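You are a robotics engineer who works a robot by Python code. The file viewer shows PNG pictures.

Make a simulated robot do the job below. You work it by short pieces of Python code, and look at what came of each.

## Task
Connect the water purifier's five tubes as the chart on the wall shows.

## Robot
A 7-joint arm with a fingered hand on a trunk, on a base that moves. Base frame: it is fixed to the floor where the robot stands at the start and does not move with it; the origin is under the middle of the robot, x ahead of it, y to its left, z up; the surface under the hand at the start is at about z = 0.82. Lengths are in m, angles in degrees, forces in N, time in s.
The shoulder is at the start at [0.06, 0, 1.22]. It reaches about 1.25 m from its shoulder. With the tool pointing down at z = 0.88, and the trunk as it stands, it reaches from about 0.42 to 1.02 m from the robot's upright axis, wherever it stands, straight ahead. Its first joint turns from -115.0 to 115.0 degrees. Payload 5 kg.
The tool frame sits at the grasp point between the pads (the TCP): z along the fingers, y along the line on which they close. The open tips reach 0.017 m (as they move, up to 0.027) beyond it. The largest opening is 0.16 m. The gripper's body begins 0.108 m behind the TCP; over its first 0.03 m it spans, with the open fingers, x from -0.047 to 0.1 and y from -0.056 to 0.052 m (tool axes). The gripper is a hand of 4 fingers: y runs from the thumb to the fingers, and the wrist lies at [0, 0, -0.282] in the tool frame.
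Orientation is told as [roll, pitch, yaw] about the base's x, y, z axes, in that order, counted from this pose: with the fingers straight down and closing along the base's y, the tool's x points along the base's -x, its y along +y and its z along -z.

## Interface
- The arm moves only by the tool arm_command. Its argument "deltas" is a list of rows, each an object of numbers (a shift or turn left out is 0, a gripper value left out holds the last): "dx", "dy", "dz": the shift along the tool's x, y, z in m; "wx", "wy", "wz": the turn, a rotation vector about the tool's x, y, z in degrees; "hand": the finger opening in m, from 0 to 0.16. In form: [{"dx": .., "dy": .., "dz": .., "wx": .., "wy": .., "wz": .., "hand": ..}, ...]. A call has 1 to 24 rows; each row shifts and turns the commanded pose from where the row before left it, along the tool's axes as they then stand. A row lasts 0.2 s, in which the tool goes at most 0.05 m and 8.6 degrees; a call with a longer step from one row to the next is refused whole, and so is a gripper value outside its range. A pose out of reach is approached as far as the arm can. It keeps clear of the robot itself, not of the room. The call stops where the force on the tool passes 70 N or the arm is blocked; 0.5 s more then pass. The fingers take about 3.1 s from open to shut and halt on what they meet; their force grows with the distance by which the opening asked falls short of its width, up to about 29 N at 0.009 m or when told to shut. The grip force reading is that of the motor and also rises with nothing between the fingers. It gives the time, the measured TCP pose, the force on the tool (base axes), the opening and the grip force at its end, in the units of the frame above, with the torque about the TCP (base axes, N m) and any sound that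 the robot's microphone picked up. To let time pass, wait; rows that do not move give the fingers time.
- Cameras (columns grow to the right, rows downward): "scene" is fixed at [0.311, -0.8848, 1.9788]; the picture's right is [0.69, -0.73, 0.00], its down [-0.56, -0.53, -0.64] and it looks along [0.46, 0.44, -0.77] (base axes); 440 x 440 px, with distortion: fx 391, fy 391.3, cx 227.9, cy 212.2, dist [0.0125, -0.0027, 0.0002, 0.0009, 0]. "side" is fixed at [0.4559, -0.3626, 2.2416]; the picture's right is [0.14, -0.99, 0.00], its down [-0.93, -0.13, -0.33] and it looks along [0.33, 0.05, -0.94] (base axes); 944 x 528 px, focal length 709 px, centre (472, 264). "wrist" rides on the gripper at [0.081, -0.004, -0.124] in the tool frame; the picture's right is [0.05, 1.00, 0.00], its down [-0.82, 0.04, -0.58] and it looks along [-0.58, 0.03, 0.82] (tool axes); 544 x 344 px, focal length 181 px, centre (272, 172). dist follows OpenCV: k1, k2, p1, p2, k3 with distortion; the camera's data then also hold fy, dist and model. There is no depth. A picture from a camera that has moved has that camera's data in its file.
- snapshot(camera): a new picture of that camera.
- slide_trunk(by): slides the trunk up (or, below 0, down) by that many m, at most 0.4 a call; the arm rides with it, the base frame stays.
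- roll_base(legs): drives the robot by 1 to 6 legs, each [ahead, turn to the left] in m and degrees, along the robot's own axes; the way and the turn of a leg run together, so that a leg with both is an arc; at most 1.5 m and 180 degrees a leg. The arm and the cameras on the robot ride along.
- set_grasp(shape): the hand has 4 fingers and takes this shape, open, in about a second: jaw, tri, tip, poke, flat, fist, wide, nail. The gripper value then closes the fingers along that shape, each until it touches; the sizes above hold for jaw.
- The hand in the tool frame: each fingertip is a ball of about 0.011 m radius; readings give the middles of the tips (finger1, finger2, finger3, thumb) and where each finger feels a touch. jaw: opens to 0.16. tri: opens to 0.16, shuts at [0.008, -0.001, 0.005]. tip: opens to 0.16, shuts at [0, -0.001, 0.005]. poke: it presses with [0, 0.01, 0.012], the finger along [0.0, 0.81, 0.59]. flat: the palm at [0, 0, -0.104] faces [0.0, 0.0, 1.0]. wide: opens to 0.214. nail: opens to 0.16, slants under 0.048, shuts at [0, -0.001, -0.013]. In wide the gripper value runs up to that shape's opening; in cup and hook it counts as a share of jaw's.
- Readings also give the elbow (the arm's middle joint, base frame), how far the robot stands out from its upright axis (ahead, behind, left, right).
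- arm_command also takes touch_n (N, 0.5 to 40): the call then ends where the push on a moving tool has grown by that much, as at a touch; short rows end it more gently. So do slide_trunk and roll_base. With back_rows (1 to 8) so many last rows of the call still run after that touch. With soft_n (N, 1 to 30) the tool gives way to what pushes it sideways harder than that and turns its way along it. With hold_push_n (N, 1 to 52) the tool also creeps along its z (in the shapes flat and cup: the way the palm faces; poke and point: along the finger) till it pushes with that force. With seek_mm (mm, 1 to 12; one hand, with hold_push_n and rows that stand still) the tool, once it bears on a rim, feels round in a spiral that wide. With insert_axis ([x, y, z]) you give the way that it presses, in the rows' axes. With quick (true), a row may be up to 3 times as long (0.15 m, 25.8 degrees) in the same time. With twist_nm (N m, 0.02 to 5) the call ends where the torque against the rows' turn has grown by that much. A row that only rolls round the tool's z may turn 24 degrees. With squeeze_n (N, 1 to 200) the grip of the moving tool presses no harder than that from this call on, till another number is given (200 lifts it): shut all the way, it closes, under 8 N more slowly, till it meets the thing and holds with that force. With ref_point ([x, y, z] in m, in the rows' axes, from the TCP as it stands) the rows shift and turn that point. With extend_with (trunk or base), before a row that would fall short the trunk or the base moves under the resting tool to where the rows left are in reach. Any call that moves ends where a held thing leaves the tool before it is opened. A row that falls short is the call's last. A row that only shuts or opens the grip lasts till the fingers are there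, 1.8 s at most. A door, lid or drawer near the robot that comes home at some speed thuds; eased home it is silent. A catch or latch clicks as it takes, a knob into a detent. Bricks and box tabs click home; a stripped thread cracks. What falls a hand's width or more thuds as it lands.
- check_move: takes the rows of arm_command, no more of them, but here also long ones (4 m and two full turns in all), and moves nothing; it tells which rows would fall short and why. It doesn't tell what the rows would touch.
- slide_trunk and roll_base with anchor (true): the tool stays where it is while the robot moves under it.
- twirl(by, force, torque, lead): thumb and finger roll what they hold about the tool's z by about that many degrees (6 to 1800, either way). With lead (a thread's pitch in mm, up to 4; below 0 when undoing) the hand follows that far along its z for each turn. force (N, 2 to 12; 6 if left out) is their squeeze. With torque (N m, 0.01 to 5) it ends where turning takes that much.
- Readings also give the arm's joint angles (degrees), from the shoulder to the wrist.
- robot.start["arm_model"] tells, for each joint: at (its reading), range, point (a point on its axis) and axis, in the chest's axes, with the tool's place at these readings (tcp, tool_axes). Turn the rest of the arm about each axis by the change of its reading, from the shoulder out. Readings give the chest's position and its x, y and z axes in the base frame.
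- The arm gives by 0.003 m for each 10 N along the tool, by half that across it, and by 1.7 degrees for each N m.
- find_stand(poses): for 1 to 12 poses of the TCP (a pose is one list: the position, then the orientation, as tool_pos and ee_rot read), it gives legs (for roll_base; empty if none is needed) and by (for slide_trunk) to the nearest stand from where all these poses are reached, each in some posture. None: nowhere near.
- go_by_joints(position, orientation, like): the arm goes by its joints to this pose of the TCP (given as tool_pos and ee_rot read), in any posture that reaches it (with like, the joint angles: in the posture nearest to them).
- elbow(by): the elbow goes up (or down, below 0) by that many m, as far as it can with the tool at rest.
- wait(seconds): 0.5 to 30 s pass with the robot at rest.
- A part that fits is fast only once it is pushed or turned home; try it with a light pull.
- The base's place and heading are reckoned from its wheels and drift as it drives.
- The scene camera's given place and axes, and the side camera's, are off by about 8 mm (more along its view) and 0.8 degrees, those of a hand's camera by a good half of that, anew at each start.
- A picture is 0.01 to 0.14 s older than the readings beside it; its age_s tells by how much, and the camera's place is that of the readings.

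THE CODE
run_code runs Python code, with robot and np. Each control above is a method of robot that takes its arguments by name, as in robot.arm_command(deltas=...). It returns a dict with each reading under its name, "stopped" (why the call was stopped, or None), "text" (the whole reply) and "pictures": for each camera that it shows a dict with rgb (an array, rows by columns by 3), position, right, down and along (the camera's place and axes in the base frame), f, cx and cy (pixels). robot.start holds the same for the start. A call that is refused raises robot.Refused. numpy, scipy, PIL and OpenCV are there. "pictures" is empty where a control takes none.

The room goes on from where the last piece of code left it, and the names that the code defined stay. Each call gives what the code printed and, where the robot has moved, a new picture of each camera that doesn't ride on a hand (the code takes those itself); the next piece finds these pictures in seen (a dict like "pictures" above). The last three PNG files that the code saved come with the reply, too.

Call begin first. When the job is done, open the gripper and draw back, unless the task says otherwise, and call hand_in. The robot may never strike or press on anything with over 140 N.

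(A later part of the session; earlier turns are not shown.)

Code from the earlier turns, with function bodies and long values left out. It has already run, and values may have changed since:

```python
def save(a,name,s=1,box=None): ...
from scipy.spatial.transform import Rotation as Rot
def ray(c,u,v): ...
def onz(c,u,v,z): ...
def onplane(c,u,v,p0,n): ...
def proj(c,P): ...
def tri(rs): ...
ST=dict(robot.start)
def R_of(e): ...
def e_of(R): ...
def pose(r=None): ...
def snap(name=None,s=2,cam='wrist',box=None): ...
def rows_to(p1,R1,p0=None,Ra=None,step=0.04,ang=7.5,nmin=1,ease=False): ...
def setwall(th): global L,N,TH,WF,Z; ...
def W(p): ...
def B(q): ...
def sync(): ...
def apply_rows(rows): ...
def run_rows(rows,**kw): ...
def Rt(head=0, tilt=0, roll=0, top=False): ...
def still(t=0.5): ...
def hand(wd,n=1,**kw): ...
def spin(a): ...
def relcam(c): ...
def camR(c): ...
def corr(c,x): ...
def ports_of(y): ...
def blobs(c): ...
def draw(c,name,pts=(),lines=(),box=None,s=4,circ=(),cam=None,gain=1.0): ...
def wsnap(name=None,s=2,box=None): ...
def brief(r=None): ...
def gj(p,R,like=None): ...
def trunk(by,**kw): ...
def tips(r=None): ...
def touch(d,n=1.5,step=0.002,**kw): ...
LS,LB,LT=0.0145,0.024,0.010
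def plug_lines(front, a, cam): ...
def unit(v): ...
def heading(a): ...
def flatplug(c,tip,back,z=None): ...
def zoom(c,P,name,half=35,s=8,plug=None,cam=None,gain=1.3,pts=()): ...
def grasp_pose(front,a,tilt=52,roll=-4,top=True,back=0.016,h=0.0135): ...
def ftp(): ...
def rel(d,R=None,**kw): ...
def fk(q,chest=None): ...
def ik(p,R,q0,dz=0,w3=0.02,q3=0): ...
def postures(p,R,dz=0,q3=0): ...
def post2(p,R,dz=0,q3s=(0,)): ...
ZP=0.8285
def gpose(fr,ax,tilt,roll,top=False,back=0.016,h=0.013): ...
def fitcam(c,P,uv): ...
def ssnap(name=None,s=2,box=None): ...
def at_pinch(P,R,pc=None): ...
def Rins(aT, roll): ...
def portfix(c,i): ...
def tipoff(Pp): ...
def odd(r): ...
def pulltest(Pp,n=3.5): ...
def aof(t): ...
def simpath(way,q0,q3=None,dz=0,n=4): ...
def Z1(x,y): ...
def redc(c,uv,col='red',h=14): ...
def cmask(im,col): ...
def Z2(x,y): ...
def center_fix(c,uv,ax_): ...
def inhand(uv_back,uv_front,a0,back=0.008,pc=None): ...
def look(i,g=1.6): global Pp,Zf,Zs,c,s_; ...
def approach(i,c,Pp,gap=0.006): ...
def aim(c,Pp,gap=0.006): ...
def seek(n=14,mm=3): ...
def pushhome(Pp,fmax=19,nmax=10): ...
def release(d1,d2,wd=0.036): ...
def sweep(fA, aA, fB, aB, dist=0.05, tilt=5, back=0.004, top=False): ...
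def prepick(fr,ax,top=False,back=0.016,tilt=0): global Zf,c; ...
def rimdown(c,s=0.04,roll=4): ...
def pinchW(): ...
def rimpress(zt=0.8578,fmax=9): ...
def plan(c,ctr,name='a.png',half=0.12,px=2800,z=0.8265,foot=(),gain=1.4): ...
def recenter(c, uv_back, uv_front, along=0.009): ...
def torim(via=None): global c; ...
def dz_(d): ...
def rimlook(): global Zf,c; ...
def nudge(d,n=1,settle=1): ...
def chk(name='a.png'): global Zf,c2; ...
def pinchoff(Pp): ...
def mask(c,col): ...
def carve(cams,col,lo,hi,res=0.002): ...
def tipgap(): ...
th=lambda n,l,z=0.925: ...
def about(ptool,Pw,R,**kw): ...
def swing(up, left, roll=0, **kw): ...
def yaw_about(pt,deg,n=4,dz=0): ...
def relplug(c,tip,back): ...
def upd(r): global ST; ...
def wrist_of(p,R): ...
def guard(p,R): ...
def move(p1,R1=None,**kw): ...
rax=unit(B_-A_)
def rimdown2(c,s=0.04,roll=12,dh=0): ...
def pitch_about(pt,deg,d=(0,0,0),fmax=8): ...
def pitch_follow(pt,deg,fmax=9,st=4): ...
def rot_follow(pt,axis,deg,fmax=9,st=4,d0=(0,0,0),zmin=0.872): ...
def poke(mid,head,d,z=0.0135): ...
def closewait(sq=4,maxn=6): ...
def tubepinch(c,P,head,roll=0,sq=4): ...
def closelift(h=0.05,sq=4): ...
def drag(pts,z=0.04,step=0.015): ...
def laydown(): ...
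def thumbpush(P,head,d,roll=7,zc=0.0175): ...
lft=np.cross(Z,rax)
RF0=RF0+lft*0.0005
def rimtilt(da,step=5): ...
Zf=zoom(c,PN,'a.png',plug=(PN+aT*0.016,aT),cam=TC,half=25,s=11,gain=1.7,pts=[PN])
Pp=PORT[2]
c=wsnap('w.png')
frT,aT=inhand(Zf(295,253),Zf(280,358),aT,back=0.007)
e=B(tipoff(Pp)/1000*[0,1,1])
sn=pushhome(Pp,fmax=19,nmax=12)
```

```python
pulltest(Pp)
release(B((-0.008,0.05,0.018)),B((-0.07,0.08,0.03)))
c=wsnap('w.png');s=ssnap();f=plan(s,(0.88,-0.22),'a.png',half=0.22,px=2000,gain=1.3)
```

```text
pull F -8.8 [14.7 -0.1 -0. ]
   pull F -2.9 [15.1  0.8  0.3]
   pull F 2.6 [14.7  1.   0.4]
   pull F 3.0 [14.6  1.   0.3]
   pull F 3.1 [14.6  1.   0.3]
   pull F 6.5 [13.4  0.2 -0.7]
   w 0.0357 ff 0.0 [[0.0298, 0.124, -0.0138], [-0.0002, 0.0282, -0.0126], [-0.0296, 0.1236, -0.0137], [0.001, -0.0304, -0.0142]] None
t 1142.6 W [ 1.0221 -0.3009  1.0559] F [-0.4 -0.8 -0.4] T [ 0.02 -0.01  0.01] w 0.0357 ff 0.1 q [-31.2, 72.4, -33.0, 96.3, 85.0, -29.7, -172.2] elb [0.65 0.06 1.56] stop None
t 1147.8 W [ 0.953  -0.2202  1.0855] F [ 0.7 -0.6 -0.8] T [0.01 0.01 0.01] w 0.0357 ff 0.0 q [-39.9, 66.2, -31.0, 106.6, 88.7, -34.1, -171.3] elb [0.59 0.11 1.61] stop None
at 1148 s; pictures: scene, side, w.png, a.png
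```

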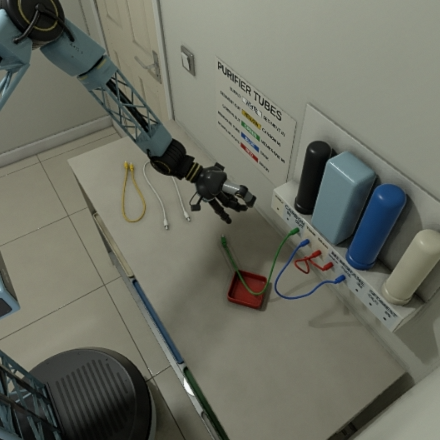

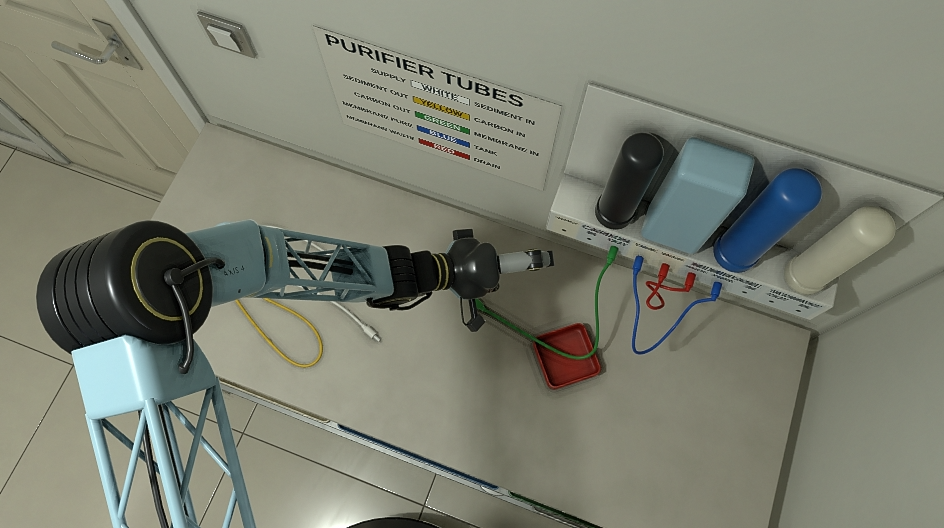

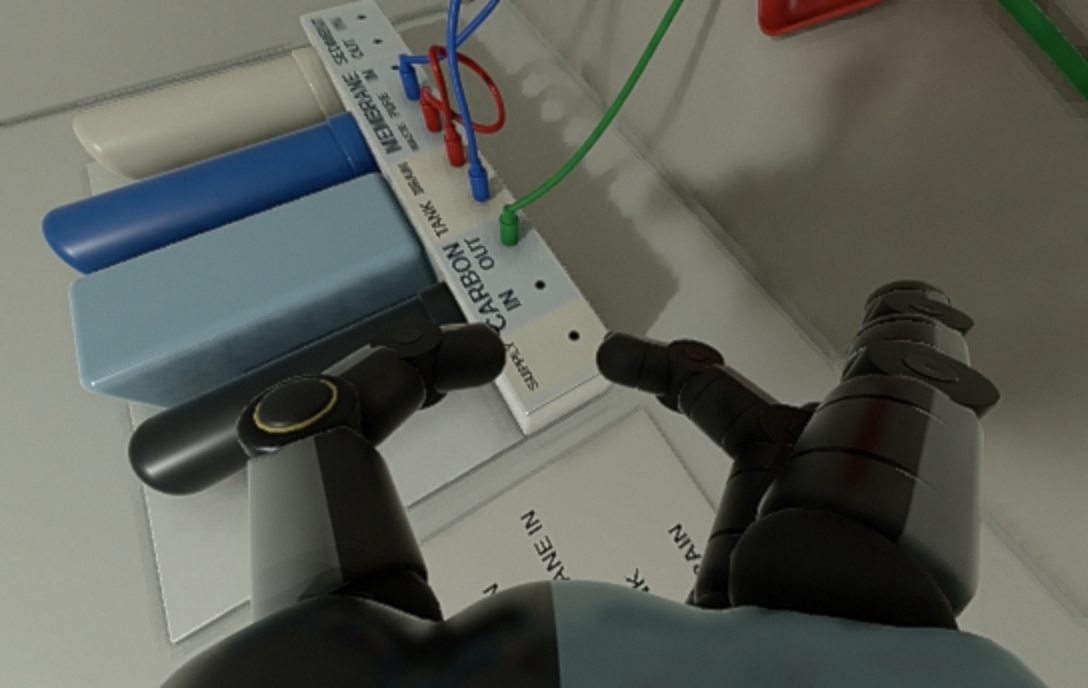

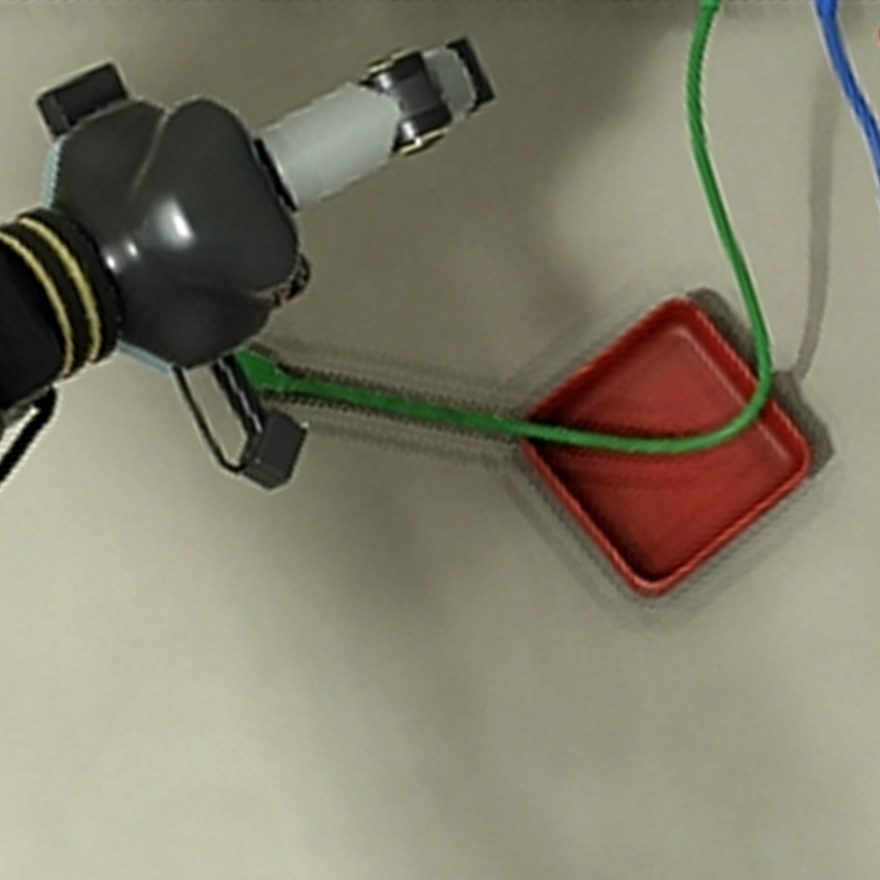

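```python
hand(0.028,0)
for (P_,h_,t_,r_) in [((0.88,-0.17,1.07),0,35,-20),((0.88,-0.13,1.04),35,35,0),((0.90,-0.12,0.98),72,25,0),((0.91,-0.125,0.92),72,0,0)]:
    R=Rt(h_,t_,r_);move(at_pinch(B(P_),R),R,step=0.025,ang=6,quiet=True);brief()
still(0.5)
c=wsnap('w.png');f=plan(c,(0.90,-0.16),'a.png',half=0.13,px=3000,z=ZP)
```

```text
t 1151.6 W [ 0.8886 -0.1728  1.0582] F [-0.  -0.4  0.5] T [0.02 0.01 0.01] w 0.0281 ff 0.1 q [-16.9, 50.5, -9.1, 122.3, 35.9, -29.5, -120.7] elb [ 0.61 -0.06  1.73] stop None
t 1154.1 W [ 0.885  -0.1247  1.0286] F [ 0.3 -0.   0.4] T [-0.01  0.01  0.01] w 0.0281 ff 0.1 q [25.2, 55.9, 23.6, 118.5, -23.9, -16.9, -116.1] elb [ 0.62 -0.34  1.69] stop None
t 1156.5 W [ 0.8991 -0.1157  0.9656] F [ 0.3 -0.9 -0.2] T [-0.    0.02 -0.03] w 0.0281 ff 0.1 q [36.4, 72.1, 42.0, 100.4, -47.0, 20.4, -137.4] elb [ 0.62 -0.44  1.56] stop None
t 1158.1 W [ 0.909  -0.1257  0.9065] F [ 0.4 -0.1  0.1] T [-0.02 -0.   -0.01] w 0.0281 ff 0.2 q [13.4, 70.0, 24.1, 90.8, -49.2, 30.6, -121.9] elb [ 0.69 -0.27  1.57] stop None
at 1159 s; pictures: scene, side, w.png, a.png
```

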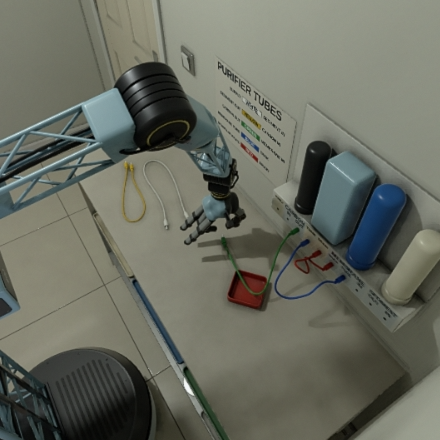

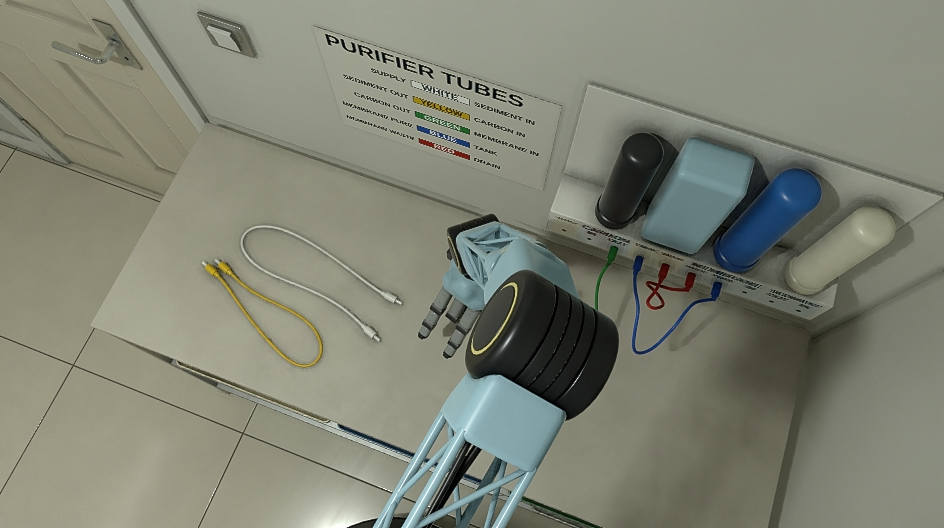

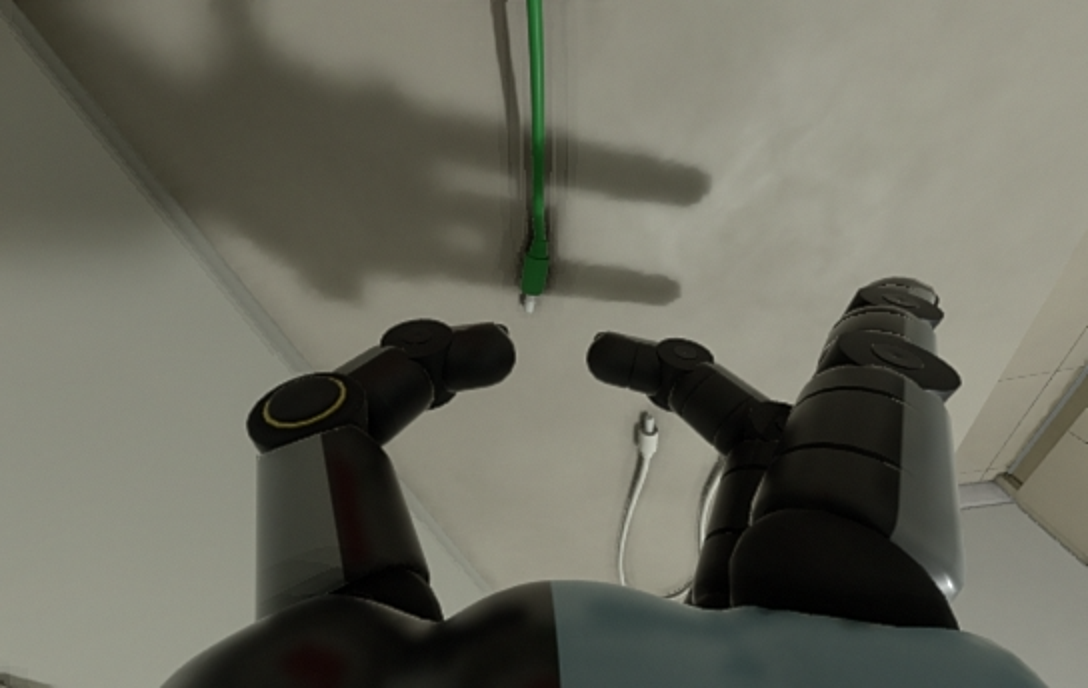

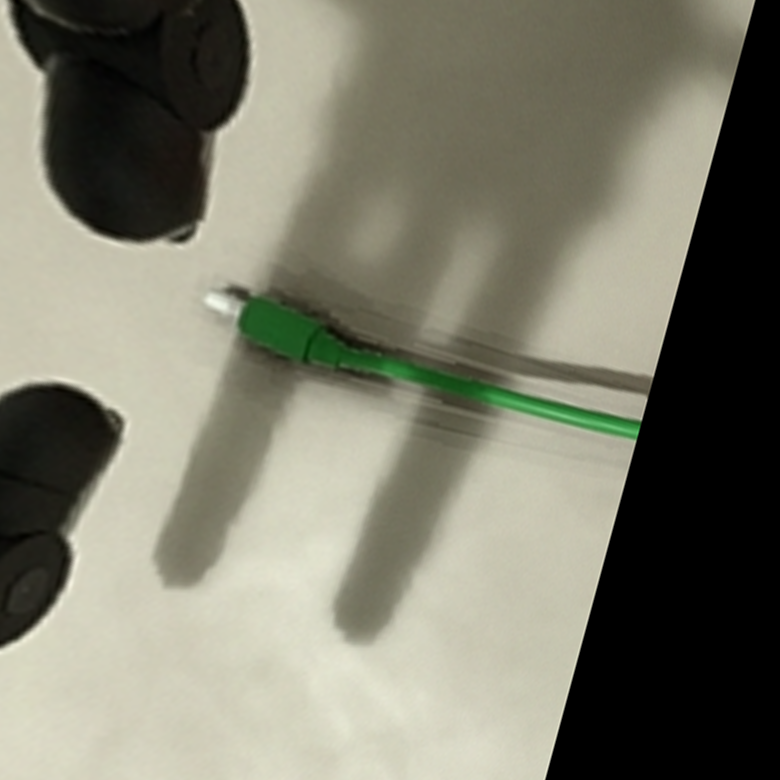

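```python
T_,K_=f(205,297),f(315,345);ax=unit(T_-K_);fr=(T_+K_)/2+ax*((LS+LB)/2-LS);print(W(fr),heading(ax),np.linalg.norm(T_-K_))
R=Rt(heading(ax),0,0);p=at_pinch(B((0.84,-0.10,1.0)),R)
post2(p,R,q3s=(-20,-35))
Rr=Rt(heading(rax),0,12)
print('rim');
for t_ in(0,20,40,55):
    Rq=Rr@Rot.from_rotvec([0,-t_,0],degrees=True).as_matrix();print(t_);post2(at_pinch(RF0+rax*0.04+Z*0.008,Rq),Rq,q3s=(-20,))
```

```text
[ 0.9249 -0.1123  0.8285] 66.42529379808744 0.0400055551698067
    [ -23.   57.  -20.  106. -136.  -25.   -6.] elb [ 0.63 -0.02  1.67]
    [-24.  57. -21. 106.  46.  25. 172.] elb [ 0.63 -0.01  1.67]
    [ -34.   62.  -35.  106. -116.  -34.  -20.] elb [0.61 0.06 1.64]
    [-34.  62. -35. 106.  64.  34. 160.] elb [0.61 0.06 1.64]
rim
0
    [  -1.   75.  -20.   89. -130.  -38.   -0.] elb [ 0.71 -0.18  1.53]
20
    [  4.  75. -20.  96. -94. -42. -38.] elb [ 0.71 -0.22  1.53]
    [  4.  75. -20.  96.  86.  42. 142.] elb [ 0.71 -0.22  1.53]
40
    [  9.  79. -20.  99. -73. -59. -60.] elb [ 0.71 -0.27  1.49]
    [  9.  79. -20.  99. 107.  59. 120.] elb [ 0.71 -0.27  1.49]
55
    [ 12.  85. -20.  98. -65. -75. -68.] elb [ 0.7  -0.29  1.44]
    [ 12.  85. -20.  98. 115.  75. 112.] elb [ 0.7  -0.29  1.44]
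at 1159 s; pictures: none, as the robot has not moved
```

```python
p=at_pinch(B((0.80,-0.08,1.02)),R);move(p,R,step=0.03,quiet=True);brief()
q0=np.array(ST['joint angles']);q1,e,_=ik(p,R,np.array([-34,62,-35,106,-116,-34,-20.]),w3=0.5,q3=-30);print(q1.round(0),e)
ft=np.array(ST['fingertips'])
for a in np.linspace(0,1,7):
    pp,RR,PP=fk(q0+(q1-q0)*a);print(W(pp).round(3),W(pp+ft@RR.T)[:,2].min().round(3),W(pp+ft@RR.T)[:,0].max().round(3))
```

```text
t 1160.3 W [ 0.7981 -0.0787  1.0056] F [-0.3 -0.9  0.8] T [-0.01 -0.02  0.01] w 0.0281 ff 0.1 q [7.8, 53.6, 20.7, 112.5, -48.4, 22.8, -105.7] elb [ 0.64 -0.21  1.7 ] stop None
[ -34.   56.  -30.  113. -119.  -29.  -18.] 9.330710996296408e-11
[ 0.799 -0.08   1.006] 1.017 0.823
[ 0.826 -0.087  0.987] 0.984 0.849
[ 0.844 -0.084  0.978] 0.965 0.866
[ 0.85  -0.076  0.975] 0.96 0.871
[ 0.842 -0.069  0.978] 0.968 0.864
[ 0.824 -0.068  0.988] 0.988 0.847
[ 0.798 -0.079  1.007] 1.019 0.822
at 1160 s; pictures: scene, side
```

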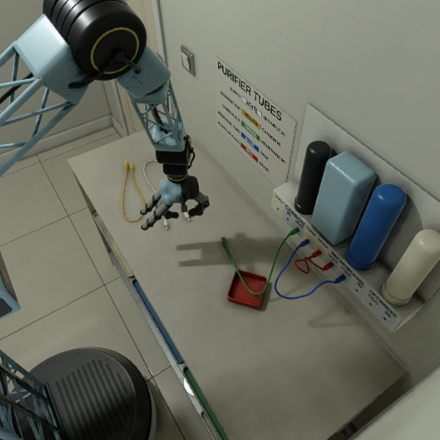

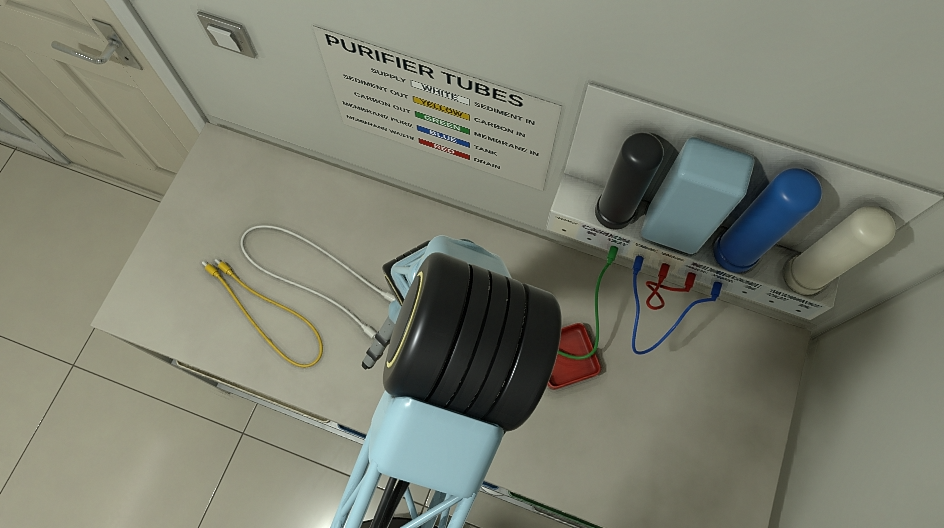

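```python
gj(p,R,like=q1)
pg,Rg=gpose(fr,ax,0,0,False,0.017)
move(pg+Z*0.05,Rg,step=0.025,settle=3)
prepick(fr,ax,back=0.017);brief()
```

```text
t 1164.0 W [ 0.7983 -0.0797  1.0074] F [-0.6 -0.   0.8] T [0.05 0.02 0.03] w 0.0281 ff 0.1 q [-34.1, 56.8, -30.9, 112.6, -117.7, -29.3, -19.7] elb [0.59 0.06 1.68] stop None
t 1166.6 W [ 0.9169 -0.1265  0.8709] F [ 0.5  0.4 -1.2] T [-0.02 -0.01 -0.01] w 0.0281 ff 0.1 q [-24.9, 76.0, -30.5, 87.2, -119.5, -34.7, -15.5] elb [0.67 0.01 1.52] stop None
   err [0.0008 0.0005 0.0004] 0.37
True [0.8314 0.8305 0.8314 0.8334] [None, None, None, [0.0009, -0.0273, 0.0002]]
a.png origin (np.int64(244), np.int64(156)) scale 10
t 1170.5 W [ 0.9161 -0.1282  0.8187] F [-0.9 -0.3  0.5] T [-0.01 -0.04 -0.01] w 0.0284 ff 0.1 q [-24.2, 81.2, -29.5, 83.2, -118.0, -33.4, -14.7] elb [0.68 0.01 1.48] stop stopped in row 13: the force on the tool changed by as much as was asked; the commanded pose now lies on the row's line, as far along as the tool got
at 1170 s; pictures: scene, side, a.png
```

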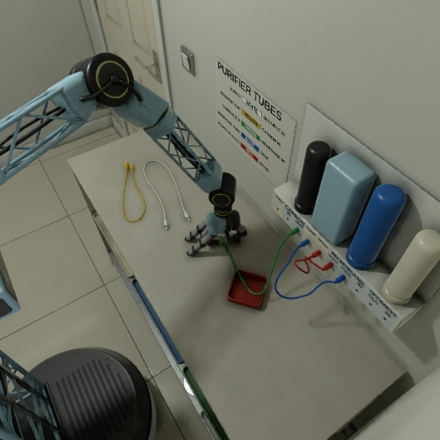

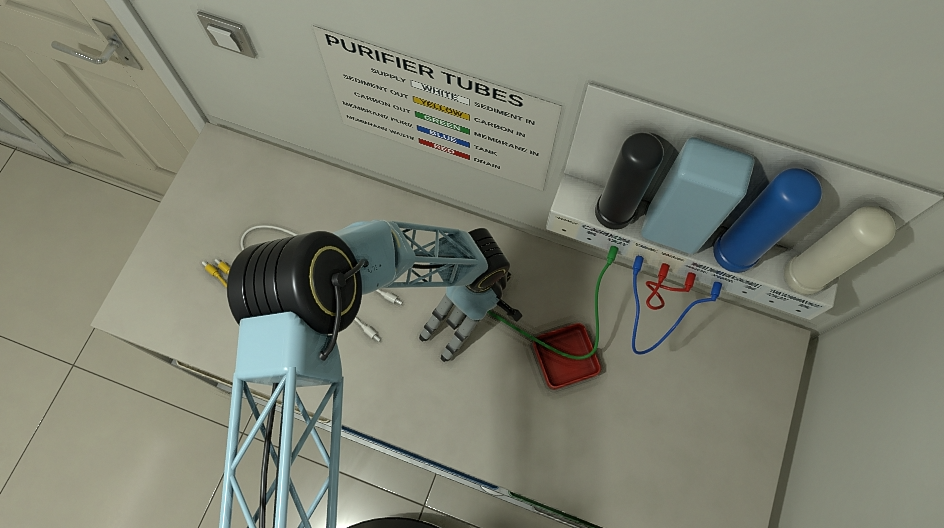

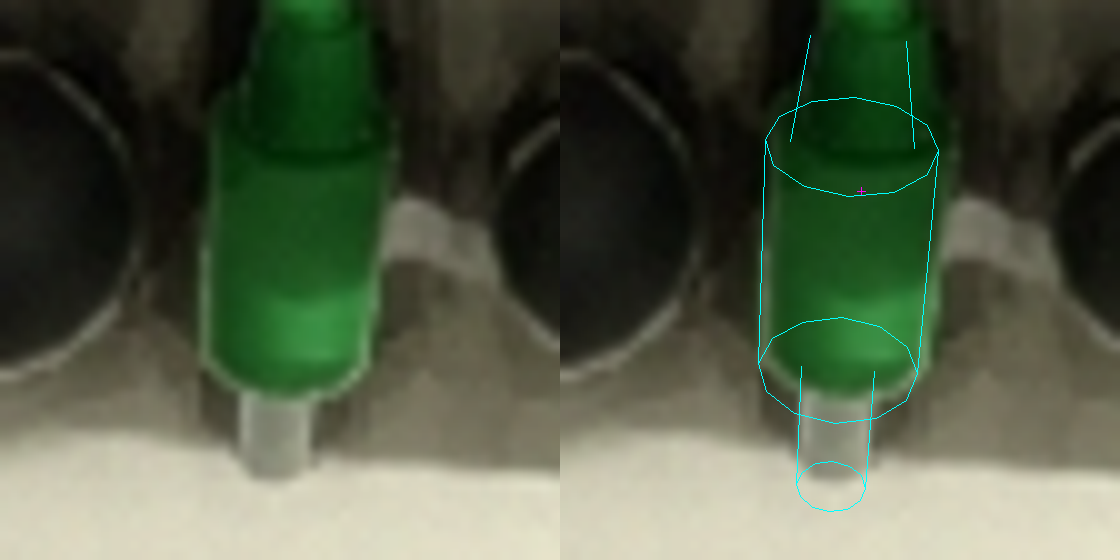

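```python
if closelift(0.04):
    R=Rt(48,0,8)
    r=move(at_pinch(B((0.855,-0.20,0.876)),R),R,step=0.012,ang=5,settle=0,quiet=True);ftp()
    if not r['stopped']:
        R=Rt(heading(rax),0,12)
        r=move(at_pinch(RF0+rax*0.045+Z*0.028,R),R,step=0.012,ang=5,settle=2);ftp()
    c=wsnap('w.png');draw(c,'a.png',lines=[(RF0,RF0+rax*0.07)],box=(210,60,350,220),s=6,gain=1.7)
```

```text
closing [34.5, 33.2] ff 4.0 [-2.7  0.4  3.9]
   w 0.0095 ff 4.0 [[0.0294, 0.1149, -0.0068], [-0.001, 0.0139, -0.012], [-0.0294, 0.1151, -0.0062], [0.0001, -0.0192, -0.0136]] [[0.0305, 0.1148, 0.0018], [0.0002, 0.0057, -0.01], [-0.0299, 0.1168, 0.0023], [0.0001, -0.0084, -0.0109]]
   w 0.0095 ff 3.9 [[0.0296, 0.1091, -0.0018], [-0.001, 0.0139, -0.012], [-0.0301, 0.1044, -0.0006], [0.0001, -0.0192, -0.0136]] [None, [-0.0001, 0.005, -0.0109], None, [0.0001, -0.009, -0.0106]]
   w 0.0095 ff 3.7 [[0.0296, 0.1091, -0.0018], [-0.001, 0.0139, -0.012], [-0.0301, 0.1044, -0.0006], [0.0001, -0.0192, -0.0136]] [None, [-0.0003, 0.0045, -0.011], None, [0.0002, -0.0093, -0.0107]]
t 1177.6 W [ 0.8439 -0.2843  0.8653] F [ 0.3 -0.9 -0.2] T [0.   0.04 0.01] w 0.0092 ff 3.8 q [-10.1, 77.0, -32.6, 89.9, -116.0, -46.7, -7.2] elb [ 0.71 -0.11  1.51] stop None
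   err [-0.0003 -0.0016 -0.001 ] 0.24
   w 0.0092 ff 3.8 [[0.0301, 0.1059, -0.0006], [0.0001, 0.0131, -0.0118], [-0.0301, 0.1044, -0.0006], [0.0001, -0.0192, -0.0136]] [None, [-0.0001, 0.0054, -0.0098], None, [-0.0002, -0.0092, -0.0108]]
at 1178 s; pictures: scene, side, w.png, a.png
```

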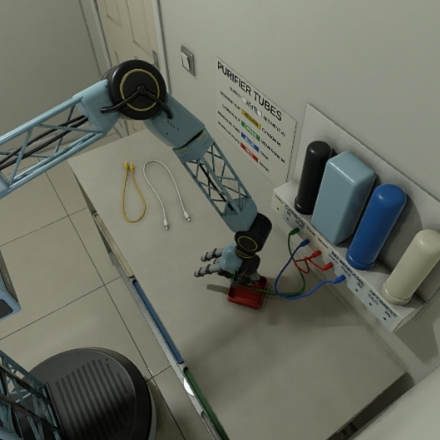

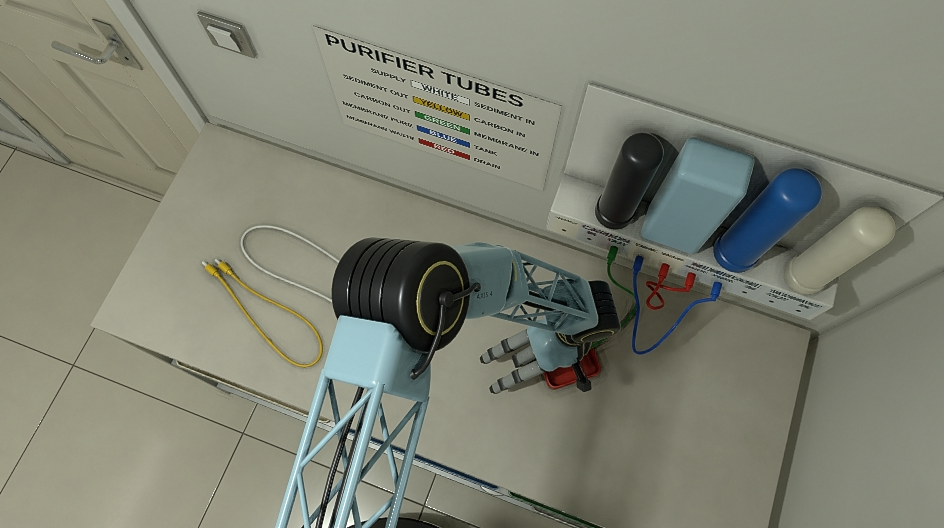

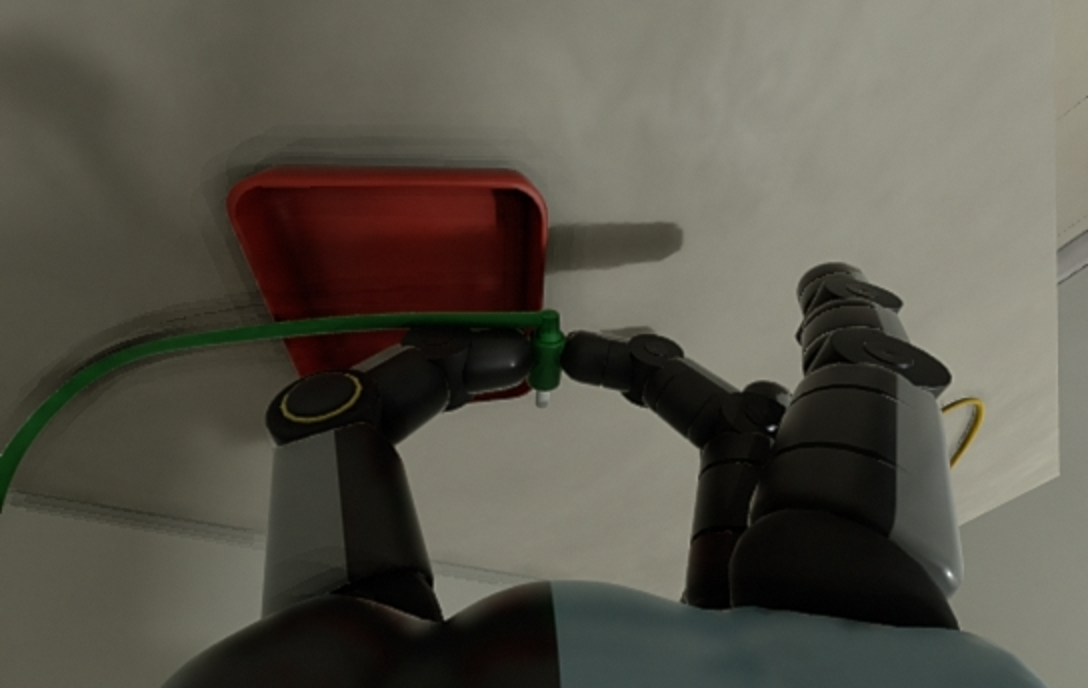

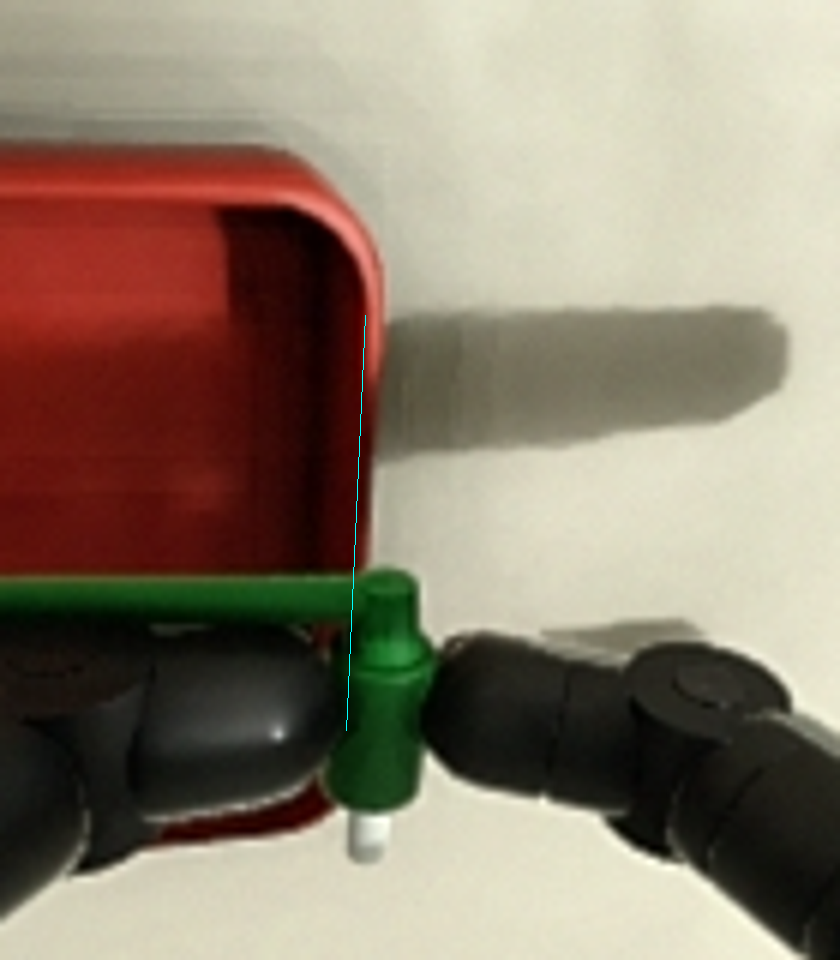

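```python
RF0=RF0+lft*0.0007
rimdown2(c,s=0.045,roll=12)
run_rows([{}],squeeze_n=1.5)
dz_(-0.002);rimtilt(-20);print(pinchW()[2])
rimlook();c=wsnap('w.png')
```

```text
True lat -0.0000 z 0.8567
   w 0.0093 ff 3.5 [[0.0301, 0.1059, -0.0006], [-0.0004, 0.014, -0.0112], [-0.0301, 0.1044, -0.0006], [-0.0005, -0.019, -0.0135]] [None, [-0.0005, 0.0052, -0.0108], None, [0.0, -0.0094, -0.0107]]
   tilt 12.9 z 0.8598 F [-0.1  1.   4.7] 0.0102 [-6.6, 76.9, -28.7, 91.1, -110.7, -43.5, -13.9] elb l -0.13
   tilt 15.7 z 0.8615 F [-0.2  0.7  3.5] 0.0102 [-2.8, 75.5, -25.2, 93.1, -105.8, -41.9, -21.3] elb l -0.16
   tilt 19.1 z 0.8605 F [-1.1  0.3  3.7] 0.0103 [1.0, 74.5, -21.8, 94.8, -100.7, -40.9, -29.1] elb l -0.20
   tilt 23.2 z 0.8599 F [-0.3 -0.7  4.1] 0.0104 [4.6, 74.1, -18.8, 96.2, -95.5, -40.8, -36.7] elb l -0.23
   w 0.0104 ff 1.9 [[0.0294, 0.1174, -0.0092], [-0.0004, 0.014, -0.0112], [-0.03, 0.1188, -0.0093], [-0.0004, -0.0189, -0.014]] [None, [0.0009, 0.0057, -0.0111], None, [0.0001, -0.0092, -0.0115]]
0.8598914875768728
b.png origin (np.int64(248), np.int64(154)) scale 11
at 1186 s; pictures: scene, side, b.png, w.png
```

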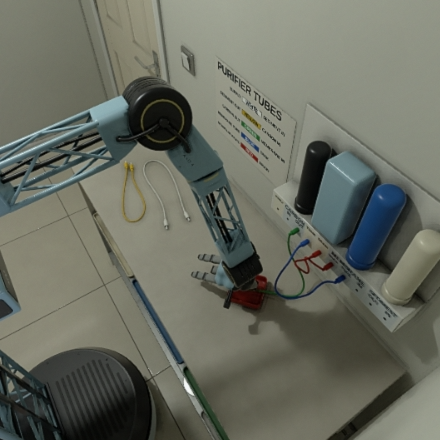

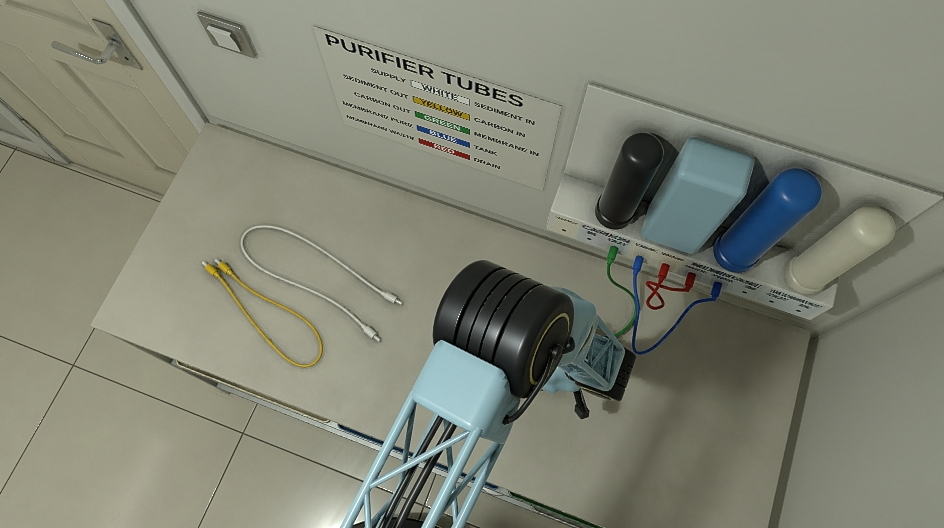

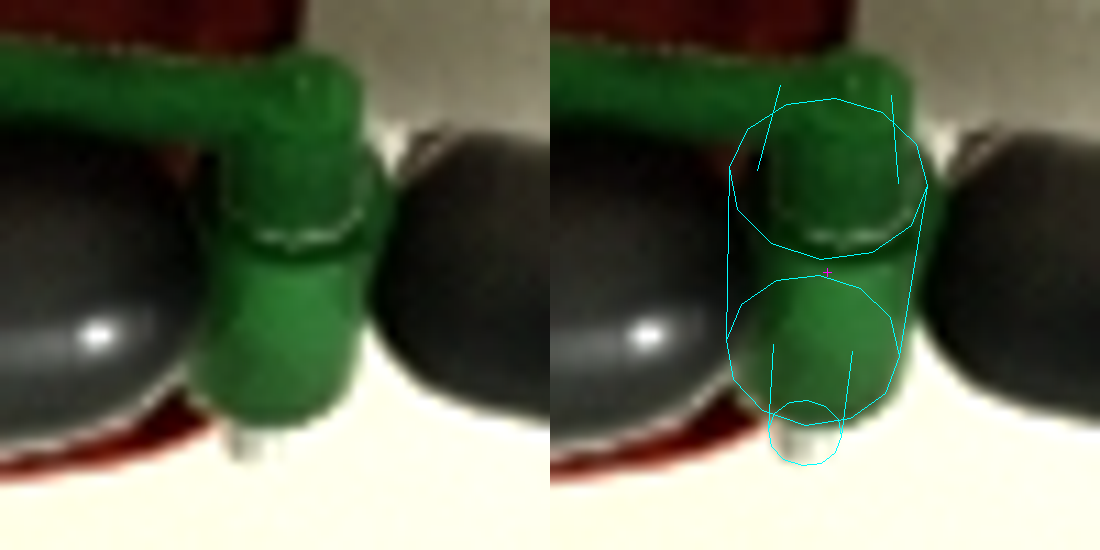

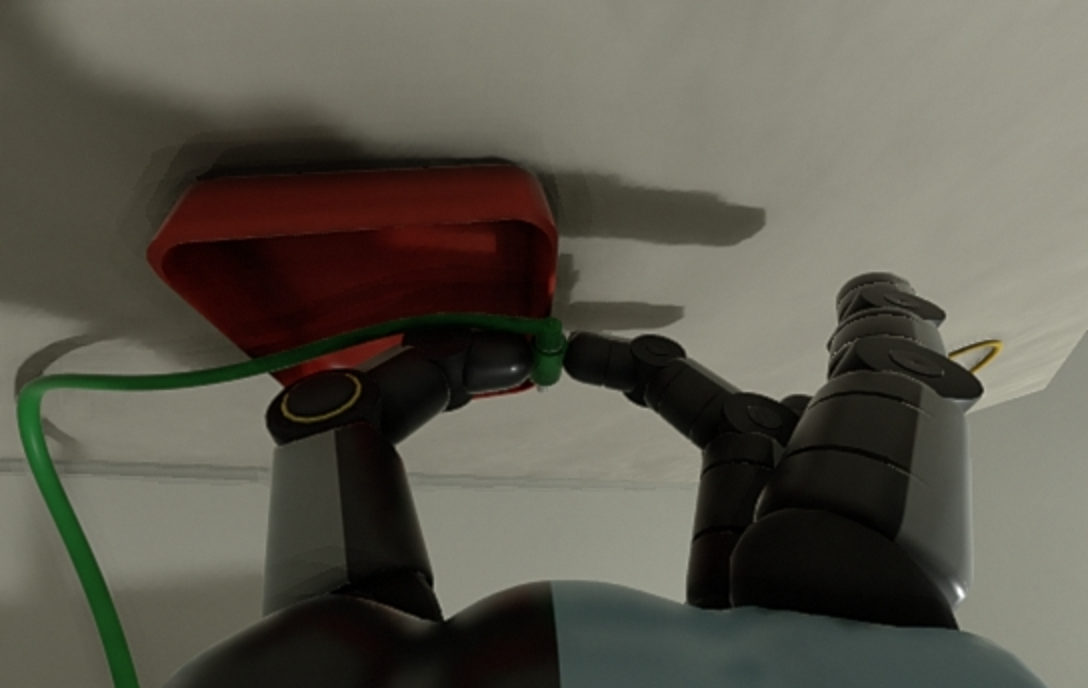

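```python
dz_(-0.0005);rimtilt(-15);print(pinchW()[2])
if pinchW()[2]>0.8588: dz_(-0.001)
rimtilt(-10);print(pinchW()[2])
rimlook();c=wsnap('w.png')
```

```text
tilt 27.4 z 0.8599 F [ 0.2 -0.5  2.9] 0.0104 [8.0, 74.0, -16.1, 97.6, -90.0, -41.7, -44.5] elb l -0.25
   tilt 32.1 z 0.8606 F [-1.4  0.2  3.6] 0.0102 [11.2, 74.4, -13.9, 98.5, -85.4, -43.8, -51.2] elb l -0.28
   tilt 36.6 z 0.8611 F [ 0.  -0.2  4.4] 0.0101 [14.6, 75.1, -11.5, 99.0, -81.8, -46.1, -57.2] elb l -0.30
   w 0.0101 ff 1.9 [[0.0294, 0.1174, -0.0092], [-0.0004, 0.014, -0.0112], [-0.03, 0.1188, -0.0093], [-0.0001, -0.0186, -0.0133]] [None, [0.0011, 0.0056, -0.0109], None, [0.0009, -0.0098, -0.0121]]
0.8610499106256942
   tilt 41.6 z 0.8596 F [-0.6  0.8  4.1] 0.0101 [17.4, 76.3, -9.8, 99.2, -78.7, -49.7, -62.2] elb l -0.33
   tilt 46.2 z 0.8588 F [-0.5 -0.3  3.1] 0.0101 [19.9, 77.6, -8.5, 99.2, -76.5, -53.2, -66.1] elb l -0.35
   w 0.0101 ff 1.7 [[0.0294, 0.1174, -0.0092], [-0.0004, 0.014, -0.0112], [-0.03, 0.1188, -0.0093], [-0.0001, -0.0186, -0.0133]] [None, [0.001, 0.0064, -0.0106], None, [0.0007, -0.0088, -0.0123]]
0.8589593488016055
b.png origin (np.int64(248), np.int64(154)) scale 11
at 1192 s; pictures: scene, side, b.png, w.png
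```

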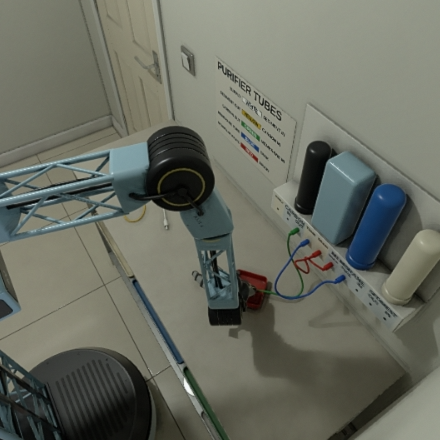

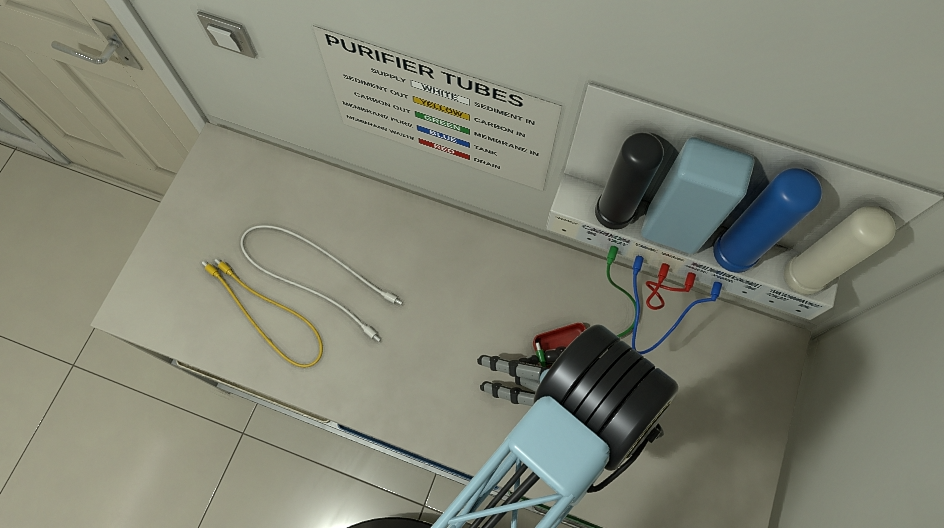

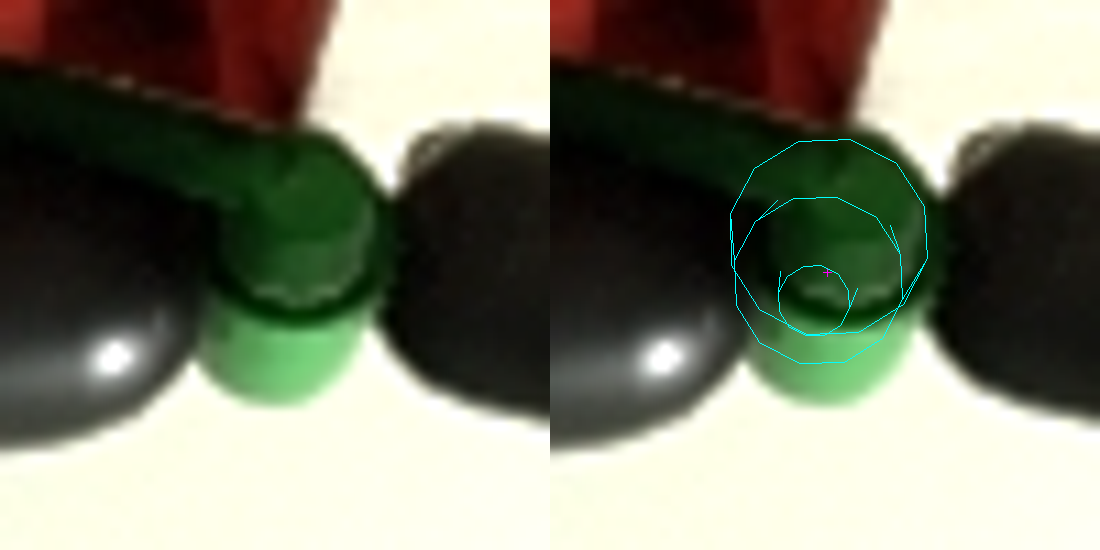

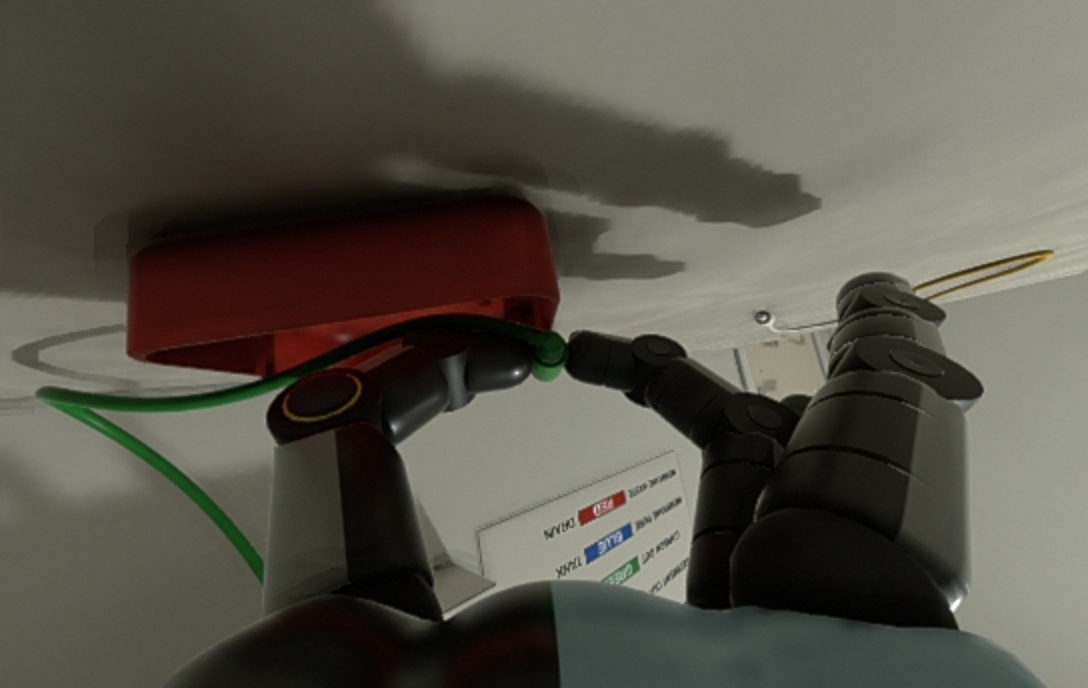

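```python
run_rows([{}],squeeze_n=1.2)
dz_(-0.0012);run_rows([{}]);print(W(ST['wrist_force']).round(1),pinchW()[2]);ftp()
rimtilt(-10);print(pinchW()[2])
rimlook();c=wsnap('w.png')
```

```text
[-1.6 -0.4  6. ] 0.8583593488016055
   w 0.0101 ff 1.6 [[0.0298, 0.1192, -0.0095], [0.0005, 0.0153, -0.0121], [-0.03, 0.1188, -0.0093], [-0.0001, -0.0186, -0.0133]] [None, [0.0003, 0.0062, -0.0118], None, [0.0009, -0.0091, -0.0124]]
   tilt 50.9 z 0.8579 F [-0.2 -0.9  4.4] 0.0102 [22.3, 79.3, -7.1, 98.7, -75.2, -57.0, -69.5] elb l -0.37
   tilt 55.9 z 0.8585 F [-0.9 -1.2  3.2] 0.0101 [24.8, 81.1, -5.6, 98.2, -73.9, -61.1, -72.9] elb l -0.38
   w 0.0101 ff 1.1 [[0.0298, 0.1192, -0.0095], [0.0005, 0.0153, -0.0121], [-0.03, 0.1188, -0.0093], [-0.0001, -0.0186, -0.0133]] [None, [0.0, 0.0058, -0.0128], None, [0.0001, -0.0091, -0.0136]]
0.8584984067183354
b.png origin (np.int64(248), np.int64(154)) scale 11
at 1195 s; pictures: scene, side, b.png, w.png
```

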